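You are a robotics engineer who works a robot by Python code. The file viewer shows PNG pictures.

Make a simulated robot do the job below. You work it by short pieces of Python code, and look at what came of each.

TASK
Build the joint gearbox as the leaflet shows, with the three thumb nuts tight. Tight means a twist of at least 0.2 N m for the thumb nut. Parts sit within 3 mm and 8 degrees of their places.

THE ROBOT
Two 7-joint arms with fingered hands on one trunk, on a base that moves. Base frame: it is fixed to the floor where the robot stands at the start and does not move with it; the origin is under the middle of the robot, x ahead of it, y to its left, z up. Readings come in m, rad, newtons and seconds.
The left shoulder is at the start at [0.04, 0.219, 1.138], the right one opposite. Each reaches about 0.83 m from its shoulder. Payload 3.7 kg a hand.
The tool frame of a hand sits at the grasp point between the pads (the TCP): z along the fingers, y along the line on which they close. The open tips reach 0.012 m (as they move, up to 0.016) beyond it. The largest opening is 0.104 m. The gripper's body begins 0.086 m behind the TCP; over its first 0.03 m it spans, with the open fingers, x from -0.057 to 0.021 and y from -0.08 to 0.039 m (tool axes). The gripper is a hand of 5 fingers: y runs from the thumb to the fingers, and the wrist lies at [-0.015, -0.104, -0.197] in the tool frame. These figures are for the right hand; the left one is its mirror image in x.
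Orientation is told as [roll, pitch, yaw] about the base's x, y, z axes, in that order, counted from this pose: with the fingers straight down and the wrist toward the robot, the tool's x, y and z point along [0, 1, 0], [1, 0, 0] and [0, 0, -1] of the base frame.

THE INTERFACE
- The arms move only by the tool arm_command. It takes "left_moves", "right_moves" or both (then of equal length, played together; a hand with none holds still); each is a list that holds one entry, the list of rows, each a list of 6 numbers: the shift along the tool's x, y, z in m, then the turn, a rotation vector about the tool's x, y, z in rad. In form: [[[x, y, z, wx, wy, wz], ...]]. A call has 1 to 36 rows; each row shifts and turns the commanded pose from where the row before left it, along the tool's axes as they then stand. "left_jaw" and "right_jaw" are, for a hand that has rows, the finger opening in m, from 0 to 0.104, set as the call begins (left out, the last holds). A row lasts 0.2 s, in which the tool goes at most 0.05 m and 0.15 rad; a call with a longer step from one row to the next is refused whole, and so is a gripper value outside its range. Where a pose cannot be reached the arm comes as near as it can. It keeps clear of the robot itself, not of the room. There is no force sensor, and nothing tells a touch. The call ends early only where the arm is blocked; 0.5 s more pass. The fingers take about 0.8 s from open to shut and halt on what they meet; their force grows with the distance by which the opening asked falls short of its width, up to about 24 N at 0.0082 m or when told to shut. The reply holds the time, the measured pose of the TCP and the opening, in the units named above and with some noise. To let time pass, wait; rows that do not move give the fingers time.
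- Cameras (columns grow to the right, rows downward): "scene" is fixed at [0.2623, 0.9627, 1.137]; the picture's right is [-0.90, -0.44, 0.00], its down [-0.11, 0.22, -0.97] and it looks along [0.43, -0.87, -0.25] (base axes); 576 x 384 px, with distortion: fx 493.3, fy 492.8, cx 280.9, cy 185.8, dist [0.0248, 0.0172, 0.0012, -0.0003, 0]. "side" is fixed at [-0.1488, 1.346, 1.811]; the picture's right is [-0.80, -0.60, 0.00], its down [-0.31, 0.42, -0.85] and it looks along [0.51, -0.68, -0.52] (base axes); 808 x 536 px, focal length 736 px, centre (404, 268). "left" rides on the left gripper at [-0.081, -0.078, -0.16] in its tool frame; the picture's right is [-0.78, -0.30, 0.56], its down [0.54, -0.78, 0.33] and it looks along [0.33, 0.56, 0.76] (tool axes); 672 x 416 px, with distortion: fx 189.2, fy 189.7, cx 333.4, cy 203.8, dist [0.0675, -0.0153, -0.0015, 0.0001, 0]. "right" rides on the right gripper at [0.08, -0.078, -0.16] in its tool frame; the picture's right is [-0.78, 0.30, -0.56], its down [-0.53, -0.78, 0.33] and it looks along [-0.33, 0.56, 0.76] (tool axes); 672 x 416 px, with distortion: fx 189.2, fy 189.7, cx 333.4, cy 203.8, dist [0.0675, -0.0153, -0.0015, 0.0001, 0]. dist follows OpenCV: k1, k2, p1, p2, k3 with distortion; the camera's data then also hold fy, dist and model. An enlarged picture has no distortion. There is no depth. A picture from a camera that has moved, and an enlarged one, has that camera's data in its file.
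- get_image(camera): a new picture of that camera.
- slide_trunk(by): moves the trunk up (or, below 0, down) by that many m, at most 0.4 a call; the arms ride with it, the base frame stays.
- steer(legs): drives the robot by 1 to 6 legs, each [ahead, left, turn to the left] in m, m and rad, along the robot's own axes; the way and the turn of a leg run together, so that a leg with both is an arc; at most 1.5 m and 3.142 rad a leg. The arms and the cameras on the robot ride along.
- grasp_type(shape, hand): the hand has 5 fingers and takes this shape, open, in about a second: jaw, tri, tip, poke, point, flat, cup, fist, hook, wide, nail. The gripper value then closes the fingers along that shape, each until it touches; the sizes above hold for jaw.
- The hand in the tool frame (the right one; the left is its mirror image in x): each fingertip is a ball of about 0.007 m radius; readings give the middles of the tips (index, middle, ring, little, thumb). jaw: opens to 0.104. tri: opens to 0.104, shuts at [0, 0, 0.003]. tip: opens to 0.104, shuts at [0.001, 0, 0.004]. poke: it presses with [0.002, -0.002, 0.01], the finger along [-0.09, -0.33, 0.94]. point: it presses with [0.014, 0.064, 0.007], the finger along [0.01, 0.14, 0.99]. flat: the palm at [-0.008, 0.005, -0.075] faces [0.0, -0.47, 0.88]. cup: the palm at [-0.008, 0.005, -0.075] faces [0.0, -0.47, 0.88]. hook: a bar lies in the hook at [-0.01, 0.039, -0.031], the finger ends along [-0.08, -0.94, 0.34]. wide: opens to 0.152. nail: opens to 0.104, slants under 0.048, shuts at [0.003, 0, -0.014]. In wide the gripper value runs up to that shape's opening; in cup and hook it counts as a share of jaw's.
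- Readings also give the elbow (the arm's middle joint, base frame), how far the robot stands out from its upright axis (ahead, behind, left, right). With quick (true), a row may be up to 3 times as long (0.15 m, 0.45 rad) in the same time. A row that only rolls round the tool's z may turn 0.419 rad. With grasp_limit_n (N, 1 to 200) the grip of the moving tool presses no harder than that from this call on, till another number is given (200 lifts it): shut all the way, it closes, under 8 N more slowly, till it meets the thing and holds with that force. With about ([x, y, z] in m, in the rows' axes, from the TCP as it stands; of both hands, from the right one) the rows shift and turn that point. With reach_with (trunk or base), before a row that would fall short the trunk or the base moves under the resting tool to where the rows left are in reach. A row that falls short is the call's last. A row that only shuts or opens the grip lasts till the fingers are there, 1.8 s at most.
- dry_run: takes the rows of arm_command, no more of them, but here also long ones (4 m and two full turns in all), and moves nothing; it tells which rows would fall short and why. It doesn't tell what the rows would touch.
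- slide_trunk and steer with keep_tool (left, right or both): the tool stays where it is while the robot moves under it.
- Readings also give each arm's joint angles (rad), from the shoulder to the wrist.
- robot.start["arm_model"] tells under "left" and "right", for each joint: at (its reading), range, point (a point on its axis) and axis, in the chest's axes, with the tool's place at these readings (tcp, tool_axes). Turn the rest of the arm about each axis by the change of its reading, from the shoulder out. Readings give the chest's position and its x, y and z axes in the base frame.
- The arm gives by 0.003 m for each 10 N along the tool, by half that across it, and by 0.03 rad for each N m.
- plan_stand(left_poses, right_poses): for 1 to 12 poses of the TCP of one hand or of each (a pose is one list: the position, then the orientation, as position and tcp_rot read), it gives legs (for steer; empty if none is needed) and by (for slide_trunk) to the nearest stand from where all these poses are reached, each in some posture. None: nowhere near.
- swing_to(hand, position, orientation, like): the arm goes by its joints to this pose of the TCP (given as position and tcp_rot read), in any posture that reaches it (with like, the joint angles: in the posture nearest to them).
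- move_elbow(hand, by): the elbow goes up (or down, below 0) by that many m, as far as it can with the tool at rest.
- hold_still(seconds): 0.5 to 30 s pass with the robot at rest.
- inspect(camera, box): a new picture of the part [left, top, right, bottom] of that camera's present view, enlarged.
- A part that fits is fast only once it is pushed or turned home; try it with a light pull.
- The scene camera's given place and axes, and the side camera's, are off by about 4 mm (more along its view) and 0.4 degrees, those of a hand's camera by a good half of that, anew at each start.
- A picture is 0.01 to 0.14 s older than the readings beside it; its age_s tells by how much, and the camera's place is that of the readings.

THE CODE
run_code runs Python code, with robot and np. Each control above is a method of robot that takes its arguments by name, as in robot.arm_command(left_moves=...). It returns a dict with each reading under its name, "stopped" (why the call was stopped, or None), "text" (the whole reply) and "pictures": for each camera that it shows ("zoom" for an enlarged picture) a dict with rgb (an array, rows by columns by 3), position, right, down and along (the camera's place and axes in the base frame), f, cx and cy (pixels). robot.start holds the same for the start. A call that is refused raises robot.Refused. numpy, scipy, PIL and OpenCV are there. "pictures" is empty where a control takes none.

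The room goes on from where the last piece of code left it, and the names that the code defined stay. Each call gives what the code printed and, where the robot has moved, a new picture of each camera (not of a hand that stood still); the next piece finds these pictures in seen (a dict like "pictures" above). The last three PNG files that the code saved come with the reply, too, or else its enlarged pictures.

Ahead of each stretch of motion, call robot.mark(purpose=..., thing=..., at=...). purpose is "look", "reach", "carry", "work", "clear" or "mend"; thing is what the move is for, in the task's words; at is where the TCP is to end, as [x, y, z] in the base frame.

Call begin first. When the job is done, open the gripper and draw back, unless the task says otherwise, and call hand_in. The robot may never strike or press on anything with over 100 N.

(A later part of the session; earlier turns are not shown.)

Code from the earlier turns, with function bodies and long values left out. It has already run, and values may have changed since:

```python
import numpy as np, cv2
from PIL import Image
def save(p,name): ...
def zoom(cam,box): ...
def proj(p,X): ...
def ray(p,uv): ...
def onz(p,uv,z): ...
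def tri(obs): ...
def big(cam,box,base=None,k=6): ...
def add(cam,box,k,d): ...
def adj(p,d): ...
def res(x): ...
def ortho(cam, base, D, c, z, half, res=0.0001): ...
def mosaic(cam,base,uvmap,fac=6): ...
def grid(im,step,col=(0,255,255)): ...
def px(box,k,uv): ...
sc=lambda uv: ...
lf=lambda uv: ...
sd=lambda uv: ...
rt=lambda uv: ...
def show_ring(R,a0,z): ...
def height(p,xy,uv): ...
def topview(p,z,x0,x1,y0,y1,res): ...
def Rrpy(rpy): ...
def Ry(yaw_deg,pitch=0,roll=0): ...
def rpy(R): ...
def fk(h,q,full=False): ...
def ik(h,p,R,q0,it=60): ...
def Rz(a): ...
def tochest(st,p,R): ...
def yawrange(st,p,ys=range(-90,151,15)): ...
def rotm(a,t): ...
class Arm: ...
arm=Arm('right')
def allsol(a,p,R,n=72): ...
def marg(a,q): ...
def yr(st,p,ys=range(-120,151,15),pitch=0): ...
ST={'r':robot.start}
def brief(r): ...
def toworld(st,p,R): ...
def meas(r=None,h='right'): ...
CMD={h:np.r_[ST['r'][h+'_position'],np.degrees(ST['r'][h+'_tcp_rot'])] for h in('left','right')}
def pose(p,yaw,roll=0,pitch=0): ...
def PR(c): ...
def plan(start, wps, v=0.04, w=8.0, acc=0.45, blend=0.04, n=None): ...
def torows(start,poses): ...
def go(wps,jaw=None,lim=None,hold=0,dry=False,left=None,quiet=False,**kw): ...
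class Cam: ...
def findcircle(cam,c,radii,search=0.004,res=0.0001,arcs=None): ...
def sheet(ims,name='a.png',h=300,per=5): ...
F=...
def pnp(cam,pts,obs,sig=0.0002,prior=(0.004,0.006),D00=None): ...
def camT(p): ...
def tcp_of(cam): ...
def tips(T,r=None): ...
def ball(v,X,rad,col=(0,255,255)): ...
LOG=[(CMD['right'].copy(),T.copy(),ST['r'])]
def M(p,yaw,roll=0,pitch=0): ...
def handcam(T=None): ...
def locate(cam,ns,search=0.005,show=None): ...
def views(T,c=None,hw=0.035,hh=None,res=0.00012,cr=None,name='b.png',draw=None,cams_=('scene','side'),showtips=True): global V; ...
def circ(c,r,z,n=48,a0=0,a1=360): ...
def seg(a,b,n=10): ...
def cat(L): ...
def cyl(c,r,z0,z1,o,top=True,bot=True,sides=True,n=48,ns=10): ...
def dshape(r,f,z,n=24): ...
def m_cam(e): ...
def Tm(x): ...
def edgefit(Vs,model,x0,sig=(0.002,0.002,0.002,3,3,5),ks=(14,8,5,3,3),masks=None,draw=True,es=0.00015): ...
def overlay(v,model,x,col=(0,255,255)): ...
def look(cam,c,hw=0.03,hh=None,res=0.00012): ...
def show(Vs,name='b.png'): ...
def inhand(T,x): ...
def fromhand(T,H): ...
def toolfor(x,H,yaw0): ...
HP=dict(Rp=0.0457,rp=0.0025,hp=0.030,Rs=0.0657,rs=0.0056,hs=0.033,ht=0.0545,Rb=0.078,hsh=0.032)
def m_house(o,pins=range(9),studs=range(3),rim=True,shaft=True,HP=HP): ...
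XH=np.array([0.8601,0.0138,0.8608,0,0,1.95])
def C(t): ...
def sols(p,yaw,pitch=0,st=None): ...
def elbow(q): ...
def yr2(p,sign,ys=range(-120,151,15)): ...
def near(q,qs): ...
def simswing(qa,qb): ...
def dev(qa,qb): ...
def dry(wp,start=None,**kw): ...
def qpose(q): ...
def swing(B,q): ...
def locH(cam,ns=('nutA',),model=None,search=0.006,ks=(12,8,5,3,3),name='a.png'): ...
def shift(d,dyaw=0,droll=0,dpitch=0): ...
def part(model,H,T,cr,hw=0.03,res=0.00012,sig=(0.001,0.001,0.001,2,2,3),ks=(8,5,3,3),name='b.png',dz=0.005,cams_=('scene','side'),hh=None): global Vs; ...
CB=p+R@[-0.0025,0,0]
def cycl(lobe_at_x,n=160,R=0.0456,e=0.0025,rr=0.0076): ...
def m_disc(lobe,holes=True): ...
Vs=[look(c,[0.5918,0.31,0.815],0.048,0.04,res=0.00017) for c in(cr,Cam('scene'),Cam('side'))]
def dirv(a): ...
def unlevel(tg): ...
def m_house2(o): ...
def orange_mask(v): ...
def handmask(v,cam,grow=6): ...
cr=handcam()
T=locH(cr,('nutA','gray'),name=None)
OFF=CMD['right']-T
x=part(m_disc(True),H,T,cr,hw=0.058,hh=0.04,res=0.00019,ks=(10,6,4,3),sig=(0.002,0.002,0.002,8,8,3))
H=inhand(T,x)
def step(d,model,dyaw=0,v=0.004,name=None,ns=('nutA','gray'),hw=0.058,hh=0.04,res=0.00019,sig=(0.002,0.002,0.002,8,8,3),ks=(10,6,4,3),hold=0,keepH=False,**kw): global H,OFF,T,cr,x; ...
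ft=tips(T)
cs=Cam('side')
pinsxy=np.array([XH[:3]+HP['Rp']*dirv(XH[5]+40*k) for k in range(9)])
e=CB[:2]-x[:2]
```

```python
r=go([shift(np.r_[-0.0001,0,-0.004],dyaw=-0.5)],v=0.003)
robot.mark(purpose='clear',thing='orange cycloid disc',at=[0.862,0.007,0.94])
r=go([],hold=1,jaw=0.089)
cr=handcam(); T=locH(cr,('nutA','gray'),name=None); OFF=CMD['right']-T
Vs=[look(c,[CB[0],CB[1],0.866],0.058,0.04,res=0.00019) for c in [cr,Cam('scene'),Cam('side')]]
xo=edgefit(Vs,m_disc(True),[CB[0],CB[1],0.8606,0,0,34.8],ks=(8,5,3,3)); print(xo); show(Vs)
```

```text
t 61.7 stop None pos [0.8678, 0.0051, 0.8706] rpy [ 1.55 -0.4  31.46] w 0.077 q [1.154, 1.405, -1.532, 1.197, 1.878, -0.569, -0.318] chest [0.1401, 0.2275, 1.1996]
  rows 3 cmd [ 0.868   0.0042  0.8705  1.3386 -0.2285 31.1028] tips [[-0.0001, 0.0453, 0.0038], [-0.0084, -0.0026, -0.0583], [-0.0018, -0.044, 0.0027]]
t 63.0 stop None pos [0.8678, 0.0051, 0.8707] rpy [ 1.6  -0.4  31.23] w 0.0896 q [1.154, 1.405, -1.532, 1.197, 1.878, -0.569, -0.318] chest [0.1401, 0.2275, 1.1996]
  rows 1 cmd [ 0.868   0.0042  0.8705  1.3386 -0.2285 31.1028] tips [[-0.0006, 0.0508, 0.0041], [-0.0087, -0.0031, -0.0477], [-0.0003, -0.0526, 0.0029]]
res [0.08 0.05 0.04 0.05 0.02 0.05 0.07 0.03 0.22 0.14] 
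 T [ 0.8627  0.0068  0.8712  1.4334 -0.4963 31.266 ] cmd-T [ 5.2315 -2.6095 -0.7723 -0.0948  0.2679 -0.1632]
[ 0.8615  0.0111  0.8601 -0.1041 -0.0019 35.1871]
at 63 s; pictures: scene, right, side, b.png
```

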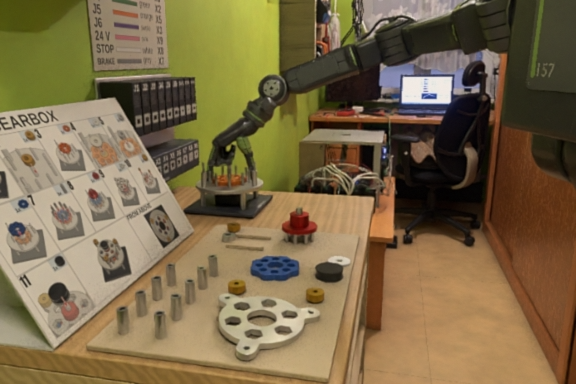

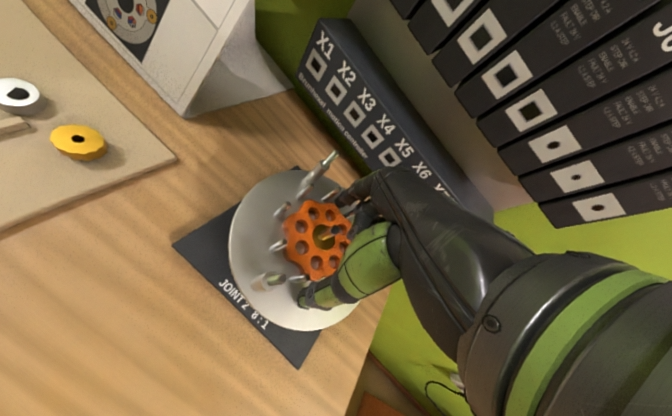

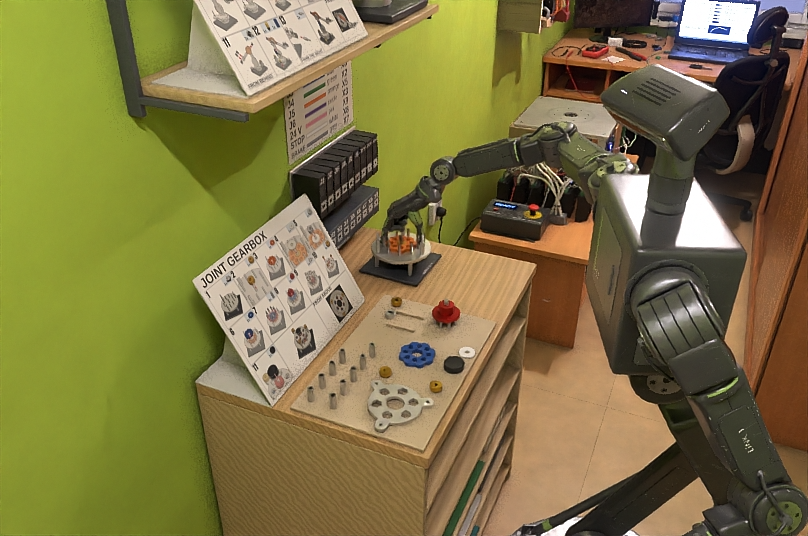

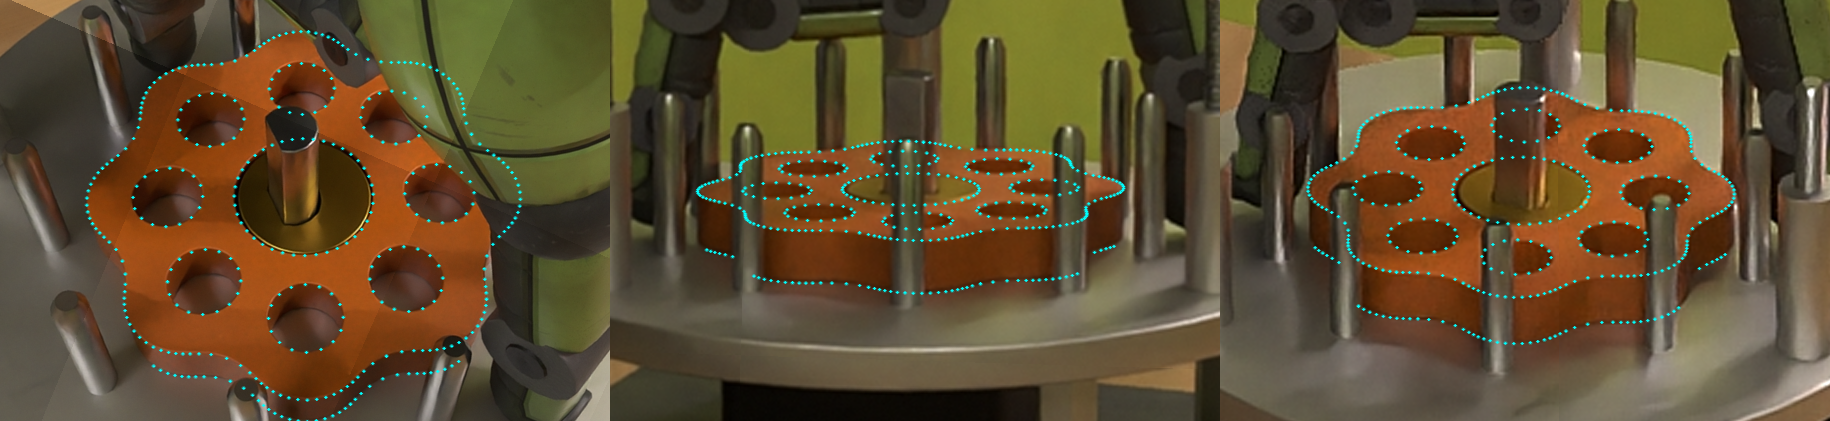

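```python
def gaps(xd,lobe):
    xy,_=cycl(lobe,n=1440); p,R=Tm(xd); W=np.c_[xy,np.zeros(len(xy))]@R.T+p
    return np.array([np.linalg.norm(W[:,:2]-q[:2],axis=1).min() for q in pinsxy])*1e3-7.0
print(np.round(gaps(xo,True),2)); print(np.round(gaps(np.array([0.8606,0.01135,0.86,0,0,34.45]),True),2))
v=look(cr,[CB[0],CB[1],0.870],0.02,0.02,res=0.00006); show([v],'a.png')
im=cr.ortho([XH[0],XH[1],0.8701],0.02,0.00005); Image.fromarray(grid(im,100)).save('b.png')
```

```text
[-0.31  0.2   0.76  1.27  1.64  1.78  1.37 -0.06 -0.58]
[0.62 0.61 0.6  0.6  0.59 0.58 0.58 0.6  0.62]
at 63 s; pictures: a.png, b.png
```

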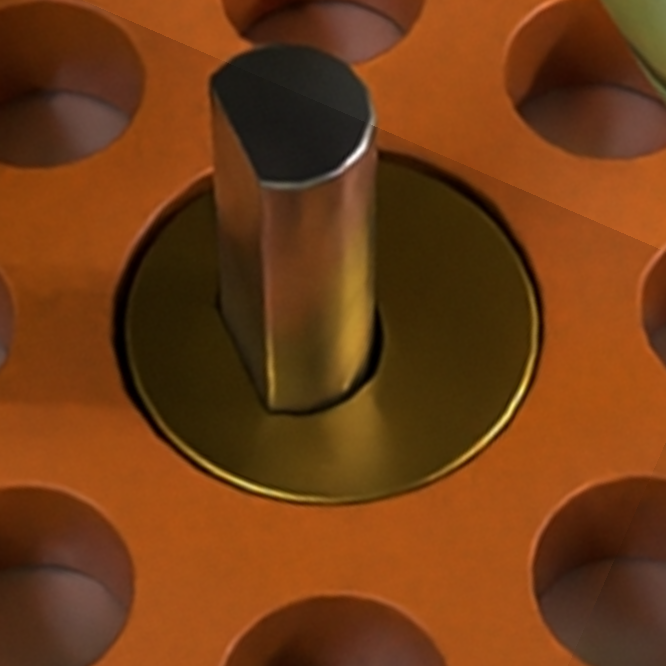

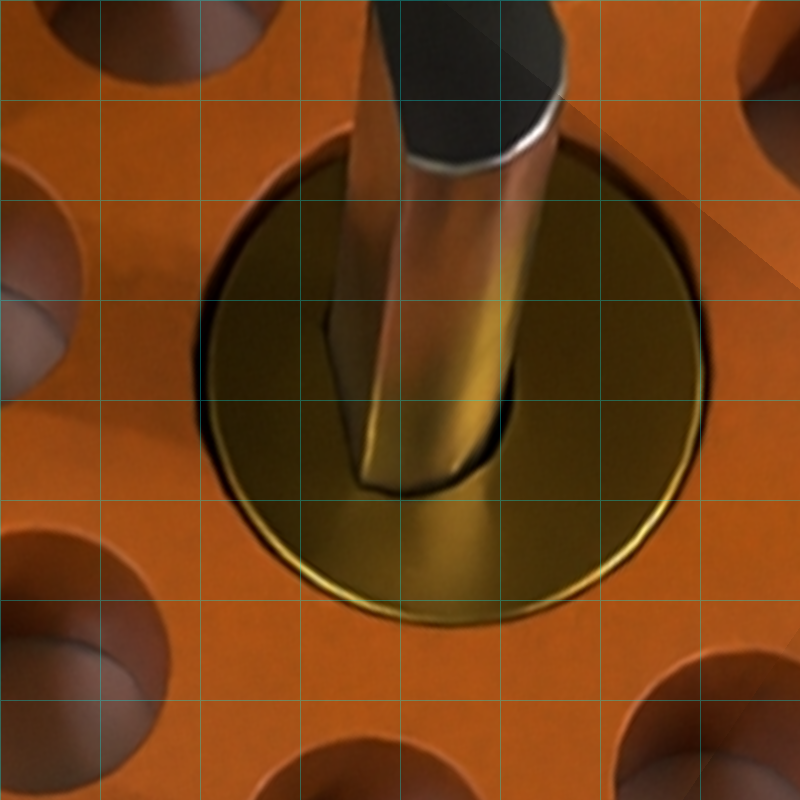

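```python
robot.mark(purpose='work',thing='orange cycloid disc',at=[0.862,0.007,0.871])
XO=np.array([0.8606,0.01135,0.8601,0,0,34.45])
r=go([],hold=1,jaw=0.0,lim=5)
def measdisc(lobe,x0,name='b.png',ns=('nutA','gray')):
    global cr,T,OFF,Vs
    cr=handcam(); T=locH(cr,ns,name=None); OFF=CMD['right']-T
    Vs=[look(c,np.array(x0[:3])+[0,0,0.005],0.058,0.04,res=0.00019) for c in [cr,Cam('scene'),Cam('side')]]
    xo=edgefit(Vs,m_disc(lobe),x0,ks=(8,5,3,3)); print(xo,np.round(gaps(xo,lobe),2)); show(Vs,name); return xo
xo=measdisc(True,xo)
e=XO-xo; dd=e[:2]*max(0.4,1-0.0004/np.linalg.norm(e[:2]))
r=go([shift(np.r_[dd,0],dyaw=e[5])],hold=1,quiet=True)
xo=measdisc(True,xo)
```

```text
t 64.3 stop None pos [0.8678, 0.0051, 0.8707] rpy [ 1.6  -0.4  31.23] w 0.0743 q [1.154, 1.405, -1.532, 1.197, 1.878, -0.569, -0.318] chest [0.1401, 0.2275, 1.1996]
  rows 1 cmd [ 0.868   0.0042  0.8705  1.3386 -0.2285 31.1028] tips [[0.0, 0.0451, 0.0039], [-0.0082, -0.0044, -0.053], [-0.0001, -0.0438, 0.0034]]
res [0.1  0.07 0.06 0.06 0.03 0.06 0.09 0.02 0.22 0.14] 
 T [ 0.8627  0.0068  0.8712  1.437  -0.4976 31.269 ] cmd-T [ 5.2621 -2.5737 -0.7553 -0.0983  0.2691 -0.1662]
[ 0.8616  0.0113  0.8605 -0.9494 -0.1911 35.8013] [-0.67 -0.13  0.53  1.2   1.75  2.05  1.65 -0.11 -0.84]
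res [0.08 0.02 0.01 0.04 0.01 0.07 0.06 0.01 0.2  0.19] 
 T [ 0.8616  0.0062  0.8721  1.2806 -0.5667 29.5691] cmd-T [ 5.7259 -1.9336 -1.6323  0.058   0.3382  0.1824]
[ 0.8607  0.0109  0.8615 -1.7792  0.1537 34.677 ] [0.67 0.88 1.01 1.05 0.98 0.8  0.49 0.19 0.38]
at 65 s; pictures: scene, right, side, b.png
```

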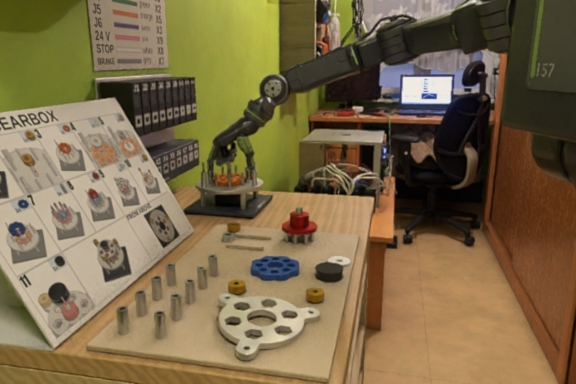

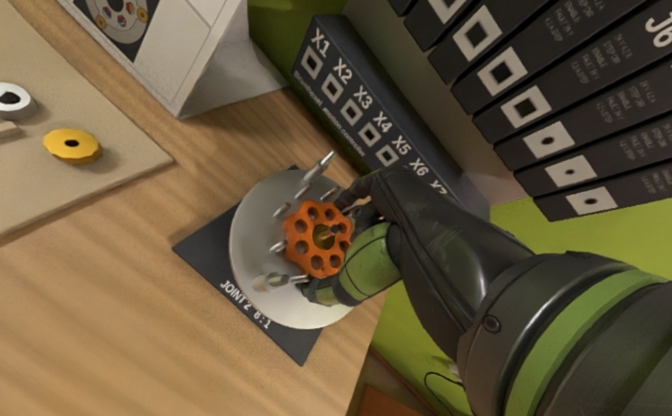

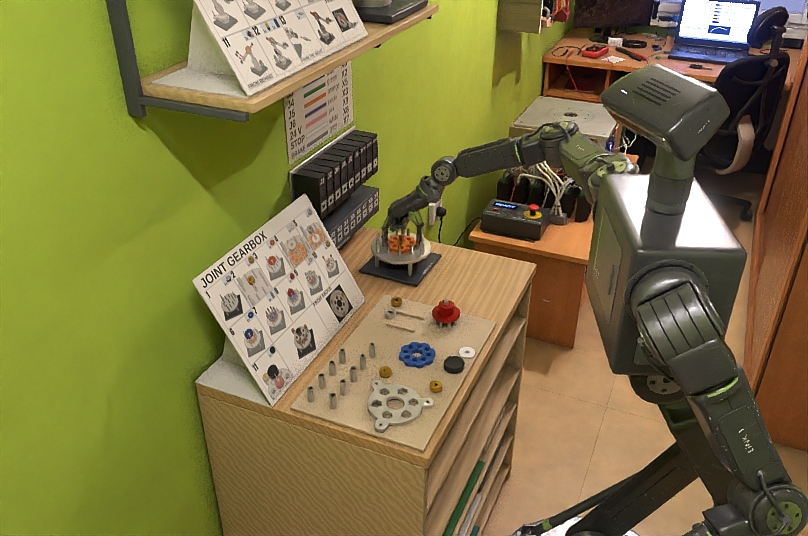

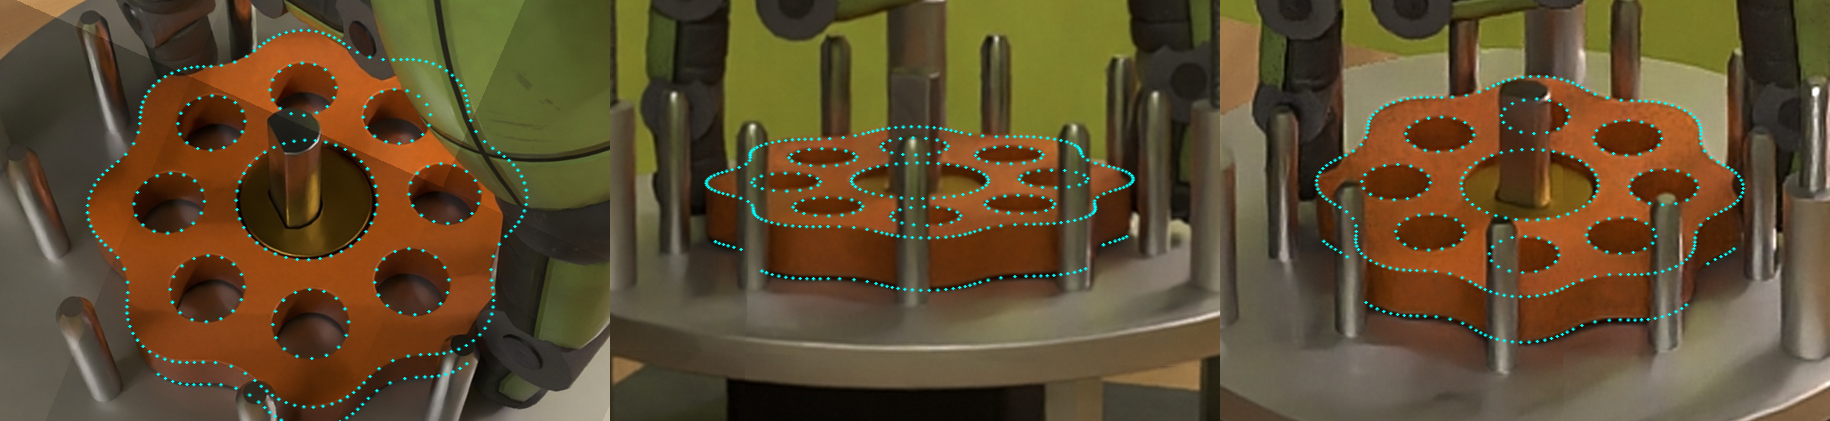

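```python
robot.mark(purpose='clear',thing='orange cycloid disc',at=[0.862,0.007,0.94])
r=go([],hold=1,jaw=0.089)
xo=measdisc(True,XO)
w=np.array(F['washer'][0])
for yw in (-75,-60,-45,-30,0,45,70,120,135):
    qs=sols((w[0],w[1],0.81),yw); qs=qs[(qs[:,5]<0)&(qs[:,2]<0.3)&(qs[:,1]<1.57)]
    if len(qs): q=qs[marg(arm,qs).argmax()]; print(yw,np.round(q,2),round(marg(arm,q),2),len(qs))
    wp=[(shift(np.r_[0,0,0.075]),0.025),M((0.62,0.19,0.95),(yw+30)/2),M((w[0],w[1],0.89),yw),M((w[0],w[1],0.805),yw)]
    print('   ',dry(wp,v=0.04,blend=0.03))
```

```text
t 66.4 stop None pos [0.8664, 0.0042, 0.8715] rpy [ 1.43 -0.4  29.68] w 0.0876 q [1.161, 1.415, -1.541, 1.225, 1.82, -0.557, -0.236] chest [0.14, 0.2275, 1.1996]
  rows 1 cmd [ 0.8673  0.0042  0.8705  1.3386 -0.2285 29.7515] tips [[-0.0001, 0.0506, 0.0038], [-0.0091, -0.0047, -0.0483], [0.0003, -0.0524, 0.003]]
res [0.08 0.02 0.01 0.04 0.01 0.07 0.06 0.   0.2  0.18] 
 T [ 0.8613  0.0062  0.8719  1.3265 -0.5383 29.5907] cmd-T [ 6.0335 -1.9332 -1.4433  0.0121  0.3099  0.1608]
[ 0.8599  0.0111  0.8601 -0.1161  0.0123 34.9047] [1.17 1.07 0.88 0.62 0.35 0.11 0.04 0.46 1.07]
-75 [ 1.63  0.36 -2.36  1.98  1.56 -1.45 -2.79] 0.21 8
    (20, 'right hand would fall short: row 15, 16, 17, 18 (row 15: joint 6, 7 at its end (1 is at the shoulder); short by 0.009 m and 0.07 rad; another posture of the arm reaches the last pose; with reach_with the robot looks for a place from which the rows are in reach)')
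-60 [ 1.62  0.35 -2.36  2.06  1.39 -1.5  -2.89] 0.12 7
    (19, 'right hand would fall short: row 15, 16, 17 (row 15: joint 6, 7 at its end (1 is at the shoulder); short by 0.005 m and 0.035 rad; another posture of the arm reaches the last pose; with reach_with the robot looks for a place from which the rows are in reach)')
-45 [-0.18 -0.28 -0.26  2.15 -1.02 -1.85  1.2 ] 0.12 6
    (18, 'right hand would fall short: row 15 (row 15: joint 6, 7 at its end (1 is at the shoulder); short by 0.004 m and 0.017 rad; another posture of the arm reaches the last pose; with reach_with the robot looks for a place from which the rows are in reach)')
-30 [-0.23 -0.14 -0.32  2.23 -0.87 -1.8   1.07] 0.21 7
    (18, 'every row is in reach')
0 [-0.36 -0.07 -0.23  2.37 -0.57 -1.51  0.64] 0.15 21
    (17, 'right hand would fall short: row 13, 14 (row 13: joint 4 at its end (1 is at the shoulder); short by 0.039 m and 0.07 rad; another posture of the arm reaches the last pose; with reach_with the robot looks for a place from which the rows are in reach)')
45 [-0.39  0.02  0.07  2.41  0.18 -1.39 -0.21] 0.11 20
    (17, 'right hand would fall short: row 13, 14 (row 13: joint 4 at its end (1 is at the shoulder); short by 0.016 m and 0.017 rad; another posture of the arm reaches the last pose; with reach_with the robot looks for a place from which the rows are in reach)')
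70 [-0.3   0.07  0.2   2.33  0.55 -1.54 -0.64] 0.19 17
    (17, 'every row is in reach')
120 [ 1.28  1.21 -1.93  2.06  1.71 -0.57 -0.92] 0.45 16
    (19, 'every row is in reach')
135 [ 1.28  1.14 -1.9   1.98  1.89 -0.74 -1.25] 0.54 14
    (20, 'every row is in reach')
at 66 s; pictures: scene, right, side, b.png
```

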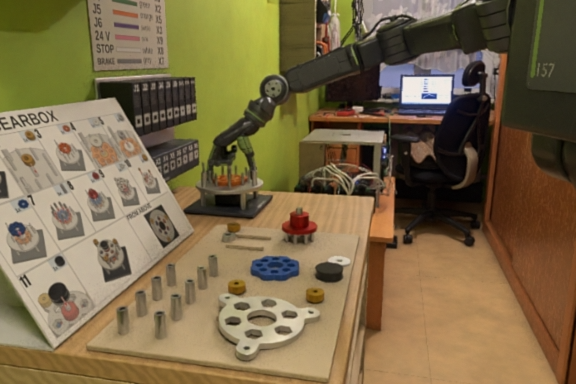

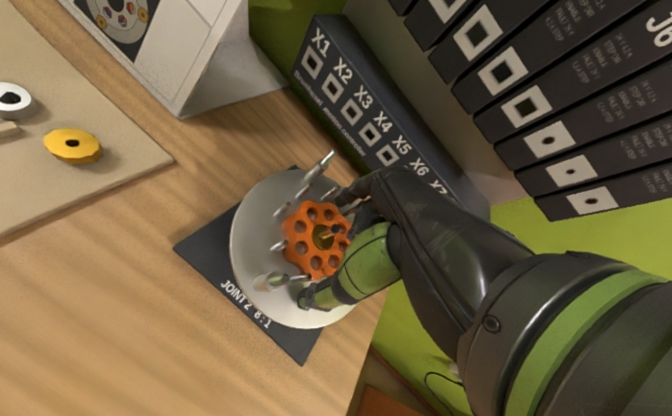

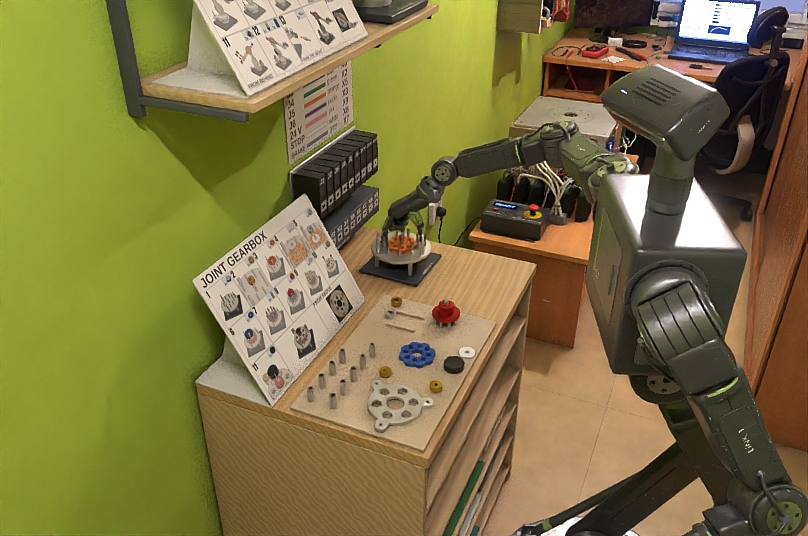

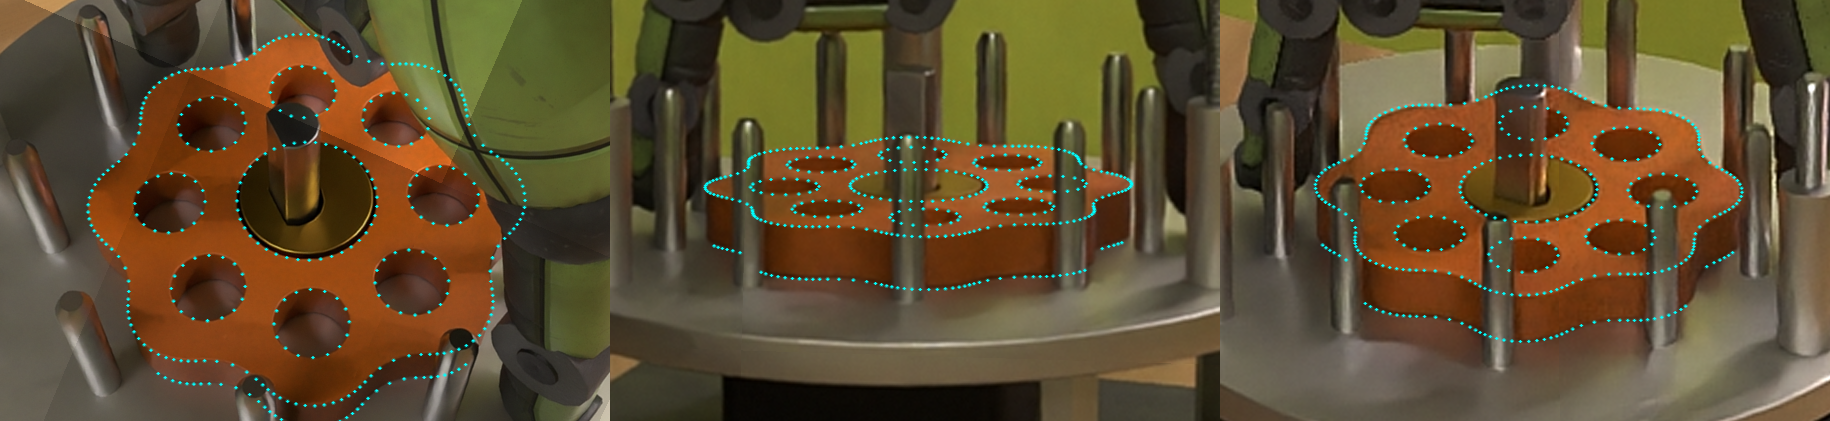

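```python
robot.mark(purpose='reach',thing='white washer',at=[0.511,0.234,0.815])
wp=[(shift(np.r_[0,0,0.08]),0.025),M((0.64,0.17,0.955),90),M((w[0],w[1],0.88),128)]
r=go(wp,v=0.04,blend=[0.03,0.08])
r=robot.grasp_type(shape='nail',hand='right'); brief(r); print(r['right_fingertips'])
F['cap']=(np.array([0.5066,0.2925,0.8246]),[0.021])
cr=handcam(); T=locate(cr,['washer','nutB','nutC','blue'],show='a.png'); OFF=CMD['right']-T
```

```text
t 70.9 stop None pos [0.5182, 0.2335, 0.8784] rpy [  0.17   0.   127.88] w 0.0876 q [1.239, 1.278, -1.639, 2.122, 1.841, -0.876, -1.018] chest [0.1401, 0.2297, 1.1974]
  rows 17 cmd [  0.5171   0.2323   0.8786   0.       0.     128.    ] tips [[-0.0001, 0.0506, 0.0038], [-0.0092, -0.0041, -0.0468], [0.0003, -0.0524, 0.003]]
t 71.8 stop None pos [0.518, 0.2331, 0.8783] rpy [  0.17   0.11 127.88] w 0.1014 q [1.239, 1.279, -1.641, 2.124, 1.84, -0.876, -1.018] chest [0.1401, 0.2297, 1.1974]
[[-0.0005, 0.0564, 0.0026], [-0.0092, -0.0041, -0.0468], [-0.0255, -0.0072, -0.0552], [-0.0378, -0.008, -0.0623], [-0.0006, -0.0602, 0.0016]]
{'washer': 1.84, 'nutB': 0.11, 'nutC': 1.17, 'blue': 0.38} 
 T [  0.5137   0.2479   0.8606  -2.4767  -0.7041 128.8167] cmd-T [  3.4526 -15.5942  17.9402   2.4767   0.7041  -0.8167]
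at 72 s; pictures: scene, right, side, a.png
```

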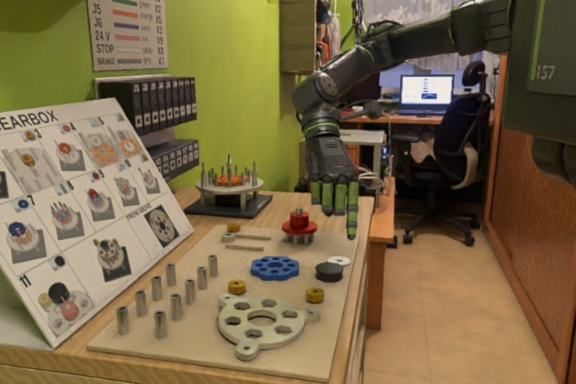

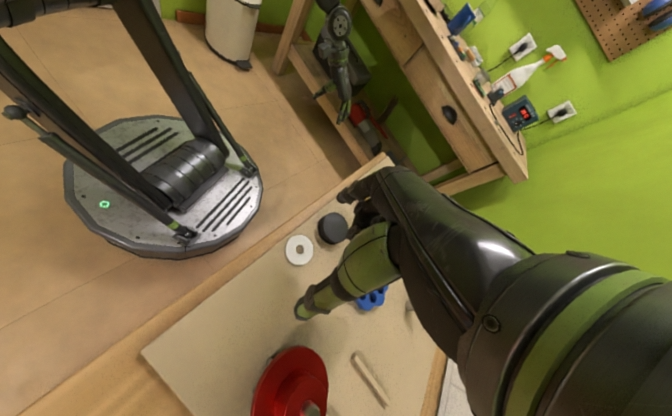

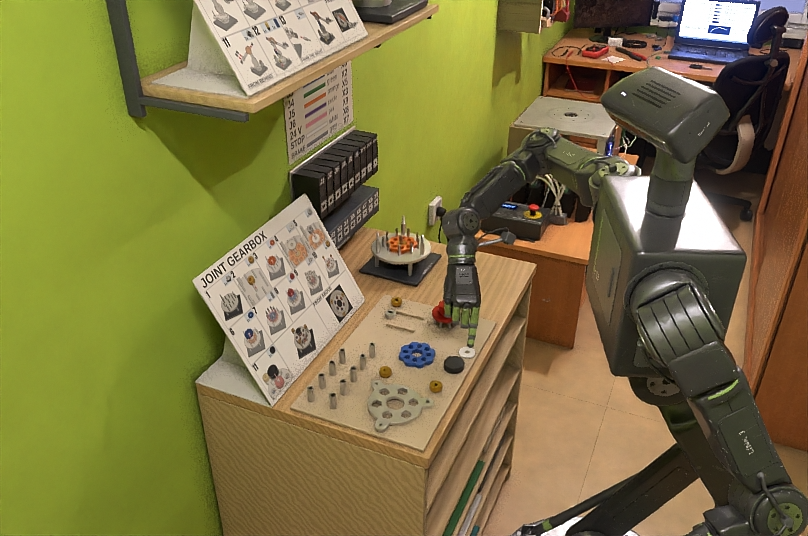

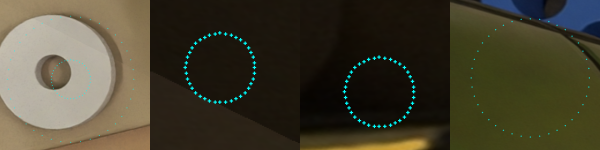

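```python
LOG.pop(); OFF=np.array([0.0055,-0.0012,-0.0013,0,0,0])
cs=Cam('side'); cc=Cam('scene'); ims=[]
for cam in (cs,cc):
    for rad in (0.0195,0.020,0.0205,0.021):
        X,im=findcircle(cam,np.array([0.5066,0.2925,0.8246]),[rad],search=0.002); print(cam.name,rad,X); ims.append(im)
sheet(ims,'a.png',h=220)
def m_cap(o): return cat(cyl((0,0),0.020,0.0125,0.0145,o,sides=False,bot=False,n=60)+cyl((0,0),0.020,0.0,0.002,o,top=False,sides=False,n=60)+cyl((0,0),0.0185,0.003,0.010,o,top=False,bot=False))
def m_washer(o): return cat(cyl((0,0),0.0185,0,0.0038,o,sides=False,n=72)+[circ((0,0),0.0057,0.0038,30)])
cr=handcam()
show([look(c,[0.509,0.26,0.815],0.05,0.05,res=0.00017) for c in (cr,cc,cs)])
```

```text
side 0.0195 [0.5084 0.2907 0.8246]
side 0.02 [0.5079 0.2909 0.8246]
side 0.0205 [0.5073 0.2911 0.8246]
side 0.021 [0.507  0.2917 0.8246]
scene 0.0195 [0.5049 0.2911 0.8246]
scene 0.02 [0.5083 0.2907 0.8246]
scene 0.0205 [0.5071 0.2907 0.8246]
scene 0.021 [0.5075 0.2916 0.8246]
at 72 s; pictures: a.png, b.png
```

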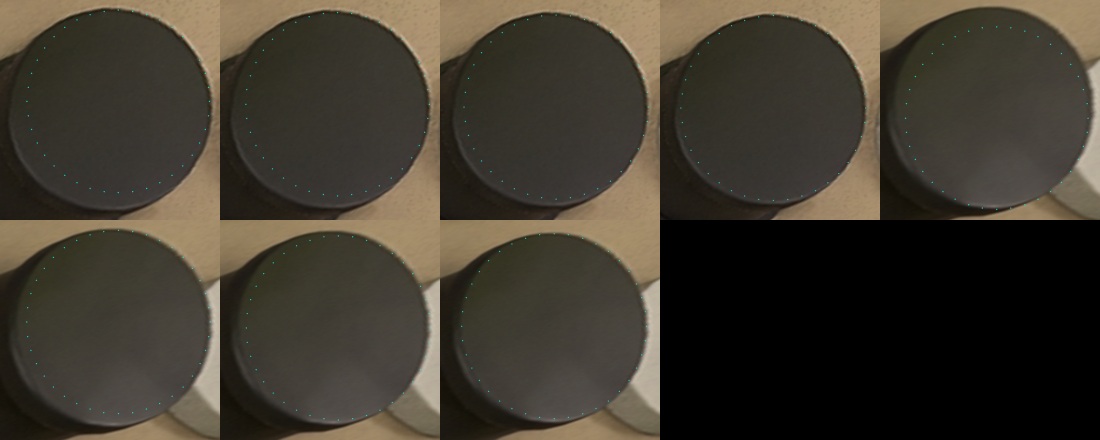

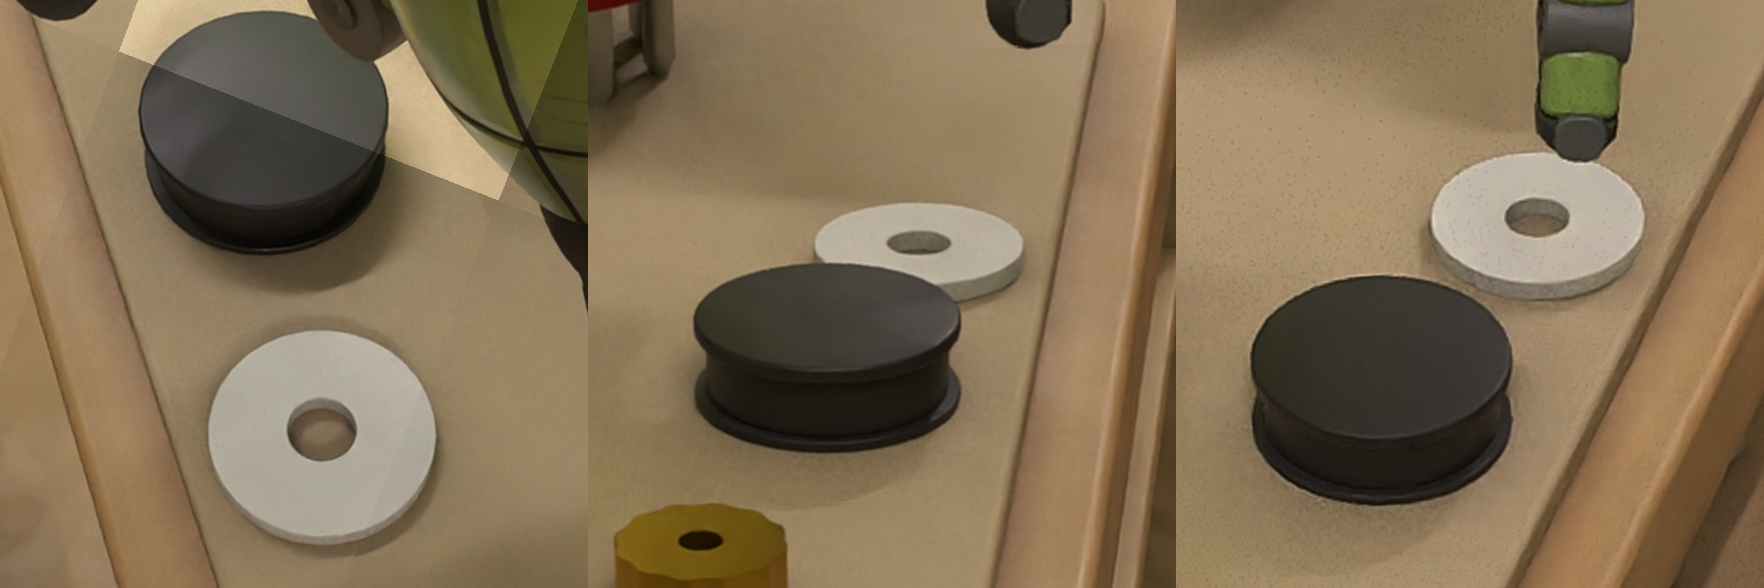

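```python
def m_cap(o): return cat(cyl((0,0),0.0219,0.0125,0.015,o,sides=False,bot=False,n=60)+cyl((0,0),0.0219,0.0,0.002,o,top=False,sides=False,n=60)+cyl((0,0),0.020,0.004,0.010,o,top=False,bot=False))
def m_washer(o): return cat(cyl((0,0),0.0185,0,0.004,o,sides=False,n=72)+[circ((0,0),0.0057,0.004,30)])
Vs=[look(c,[0.5066,0.2925,0.817],0.03,0.025,res=0.00014) for c in (cc,cs)]
xcap=edgefit(Vs,m_cap,[0.5066,0.2925,0.810,0,0,0],sig=(0.002,0.002,0.0003,0.3,0.3,1),ks=(8,5,3)); print(xcap); F['cap']=(np.r_[xcap[:2],0.825],[0.0219])
F['washer']=(np.array([0.5111,0.2342,0.814]),[0.0185,0.0057])
def locate(cam,ns,search=0.005,show=None,prior=(0.002,0.004)):
    for sr in (search,0.0015):
        o=[findcircle(cam,np.array(F[n][0]),F[n][1],search=sr,res=0.0001 if sr<0.003 else 0.0002) for n in ns]
        e=pnp(cam,[F[n][0] for n in ns],[x[0] for x in o],D00=cam.D00,prior=prior)
    T=tcp_of(cam); print({n:round(float(x),2) for n,x in zip(ns,e)},'\n T',T,'cmd-T',(CMD['right']-T)*[1e3,1e3,1e3,1,1,1])
    LOG.append((CMD['right'].copy(),T.copy(),ST['r']))
    if show: sheet([x[1] for x in o],show,h=150,per=8)
    return T
cr=handcam(); T=locate(cr,['washer','cap'],show='a.png',prior=(0.002,0.003)); OFF=CMD['right']-T
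if np.abs(OFF[:3]-[0.005,-0.001,-0.001]).max()<0.004:
    r=go([M((w[0],w[1],0.826),128)],jaw=0.047,v=0.015)
    cr=handcam(); T=locate(cr,['washer','cap'],prior=(0.001,0.003)); OFF=CMD['right']-T
    views(T,c=T[:3]-[0,0,0.005],hw=0.04,cr=cr,res=0.00014); print(tips(T)[[0,4]])
```

```text
[0.5068 0.2925 0.8099 0.5854 0.1381 0.0011]
{'washer': 0.02, 'cap': 0.02} 
 T [  0.5116   0.233    0.88     0.0064   0.0016 127.9904] cmd-T [ 5.5629 -0.709  -1.4263 -0.0064 -0.0016  0.0096]
t 73.3 stop None pos [0.515, 0.2336, 0.8264] rpy [  0.17   0.11 128.  ] w 0.0477 q [1.126, 1.216, -1.677, 2.035, 1.789, -0.775, -1.084] chest [0.1401, 0.2298, 1.1974]
  rows 5 cmd [  0.5167   0.2335   0.8246   0.       0.     128.    ] tips [[0.0011, 0.0309, -0.0138], [-0.0092, -0.0041, -0.0468], [0.0016, -0.0315, -0.0134]]
{'washer': 0.62, 'cap': 0.46} 
 T [  0.5114   0.2356   0.8253   0.0433  -0.0348 127.631 ] cmd-T [ 5.2595 -2.1023 -0.7564 -0.0433  0.0348  0.369 ]
[[0.4917 0.2594 0.8391]
 [0.5294 0.2097 0.8387]]
at 73 s; pictures: scene, right, side, a.png, b.png
```

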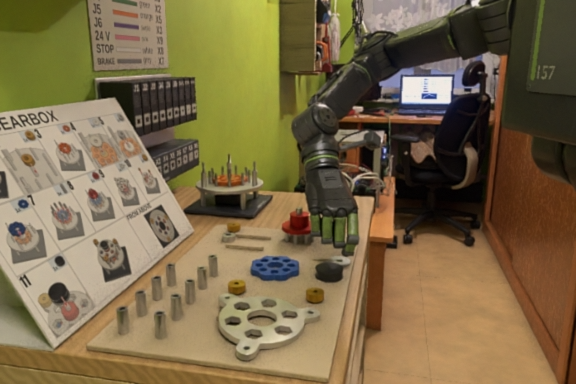

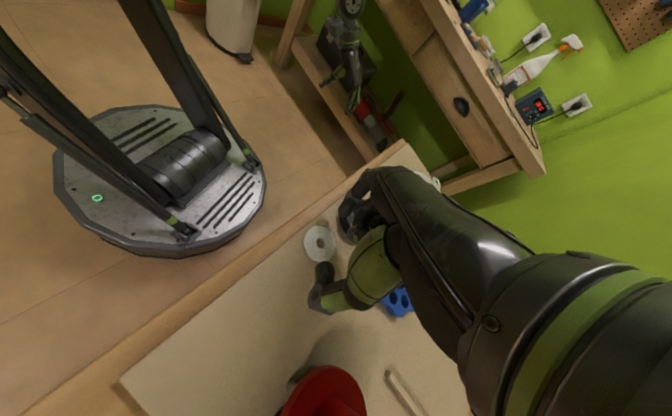

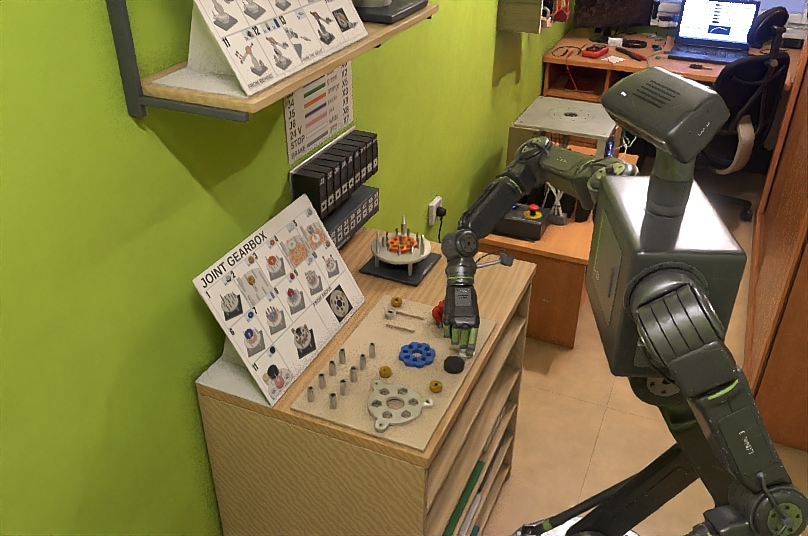

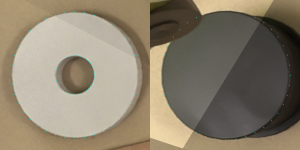

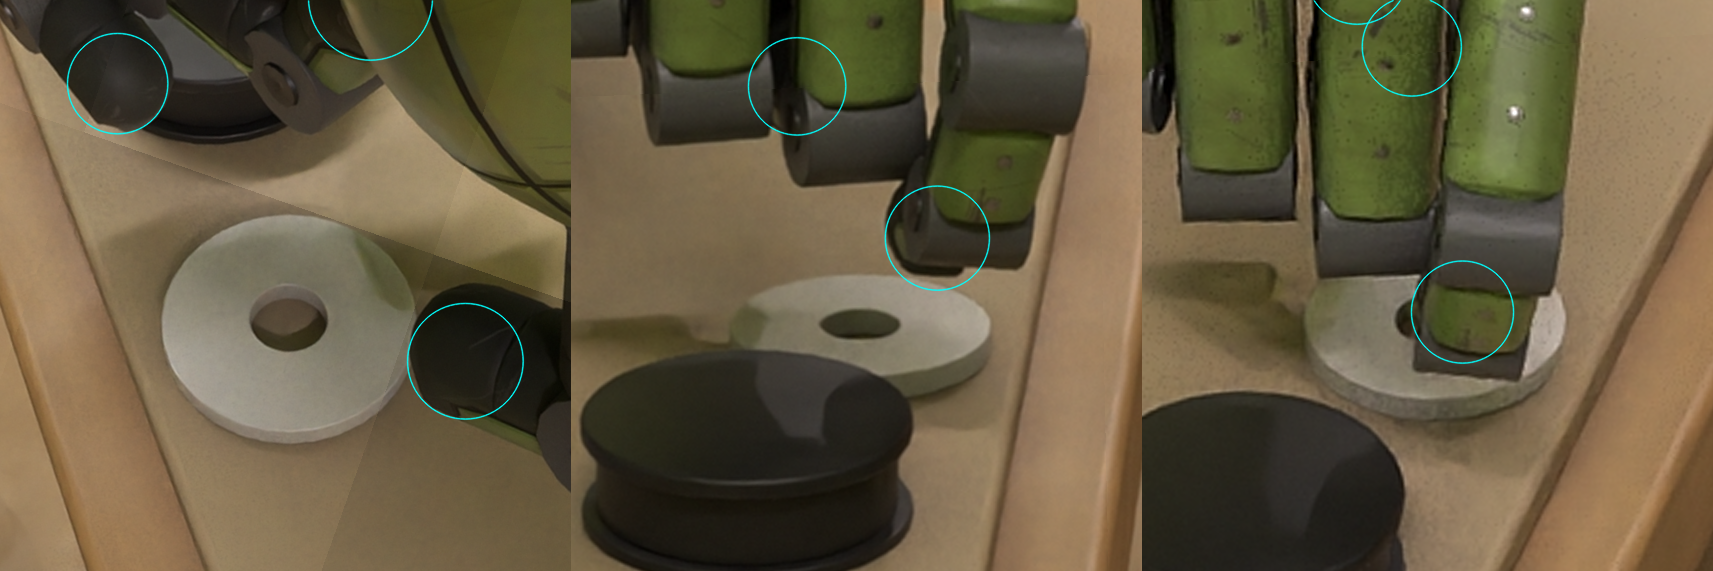

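```python
cr=handcam(); T=locate(cr,['washer'],prior=(0.001,0.002)); OFF=CMD['right']-T; OFF[2]=-0.0012
g=w+0.0018*dirv(46)
r=go([M((g[0],g[1],0.815),136),(M((g[0],g[1],0.8055),136),0.005)],v=0.012,w=6,blend=0.005)
cr=handcam(); T=locate(cr,['washer'],prior=(0.001,0.002)); print(g)
views(T,c=[w[0],w[1],0.82],hw=0.04,cr=cr,res=0.00014); print(tips(T)[[0,4]])
```

```text
{'washer': 0.02} 
 T [  0.5108   0.2357   0.8254   0.0103  -0.016  128.0117] cmd-T [ 5.8609 -2.255  -0.801  -0.0103  0.016  -0.0117]
t 74.6 stop None pos [0.5184, 0.2339, 0.8047] rpy [  0.06  -0.06 135.91] w 0.0481 q [1.091, 1.154, -1.669, 1.943, 1.852, -0.838, -1.276] chest [0.1401, 0.2298, 1.1974]
  rows 5 cmd [  0.5182   0.2332   0.8043   0.       0.     136.    ] tips [[0.0011, 0.0309, -0.0138], [-0.0092, -0.0041, -0.0468], [0.0016, -0.0315, -0.0134]]
{'washer': 0.03} 
 T [  0.5134   0.2352   0.8053  -0.0078   0.0267 135.9828] cmd-T [ 4.7739 -1.9676 -0.9882  0.0078 -0.0267  0.0172]
[0.5124 0.2355 0.8138]
[[0.4904 0.2559 0.8191]
 [0.535  0.2122 0.8187]]
at 75 s; pictures: scene, right, side, b.png
```

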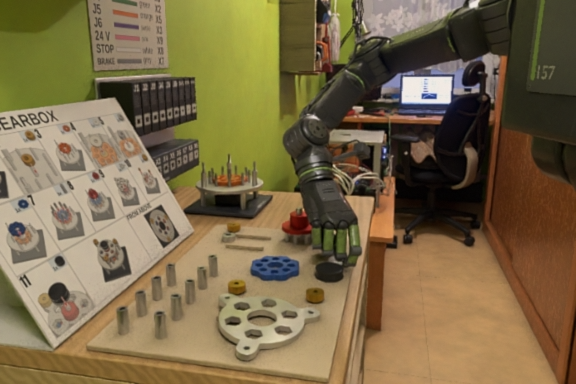

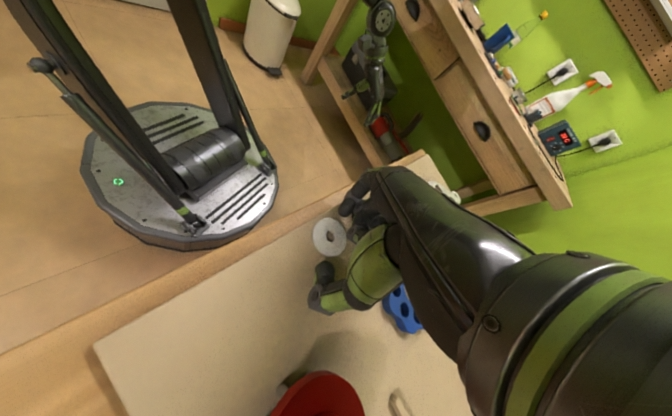

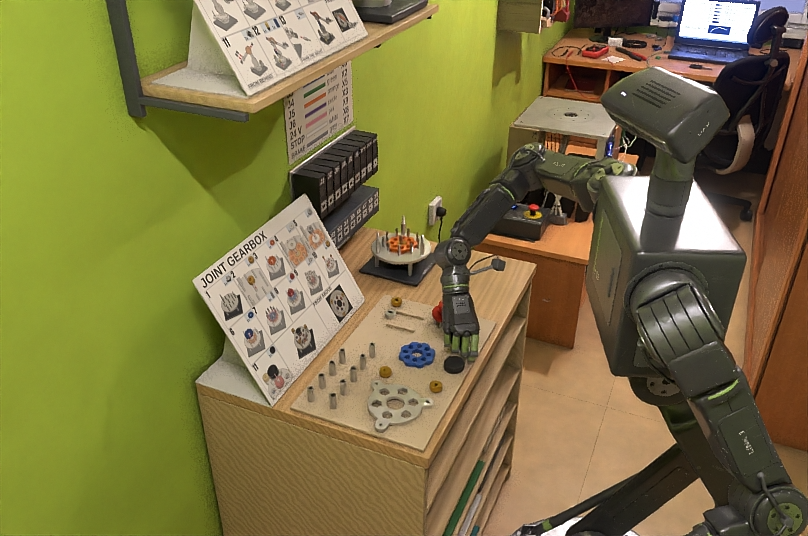

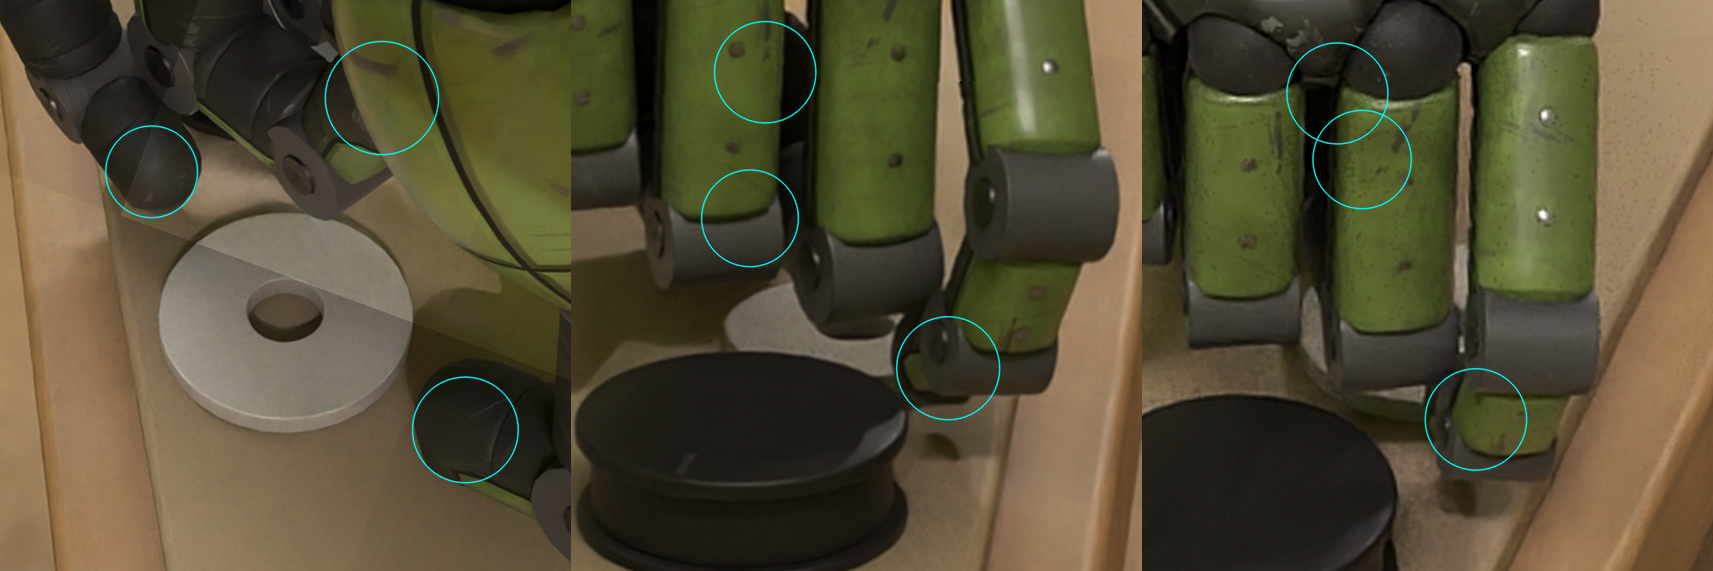

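```python
z0=ST['r']['right_position'][2]-CMD['right'][2]
r=go([shift(np.r_[-0.0004,0.0001,-0.005])],v=0.003); print('z lag',(r['right_position'][2]-CMD['right'][2]-z0)*1e3)
cr=handcam(); T=locate(cr,['washer'],prior=(0.001,0.002))
views(T,c=[w[0],w[1],0.82],hw=0.04,cr=cr,res=0.00014); print(tips(T)[[0,4]])
```

```text
t 75.8 stop None pos [0.5174, 0.2335, 0.8012] rpy [ -0.06   0.06 135.91] w 0.0474 q [1.129, 1.148, -1.721, 1.937, 1.864, -0.817, -1.283] chest [0.1403, 0.23, 1.196]
  rows 4 cmd [  0.5178   0.2333   0.7993   0.       0.     136.    ] tips [[0.0011, 0.0309, -0.0138], [-0.0092, -0.0041, -0.0468], [0.0012, -0.0314, -0.0158]]
z lag 1.5000000000000568
{'washer': 0.04} 
 T [  0.5135   0.2362   0.8009  -0.0366   0.0034 135.9795] cmd-T [ 4.2649 -2.8616 -1.5903  0.0366 -0.0034  0.0205]
[[0.4906 0.2569 0.8147]
 [0.5353 0.2135 0.8167]]
at 76 s; pictures: scene, right, side, b.png
```

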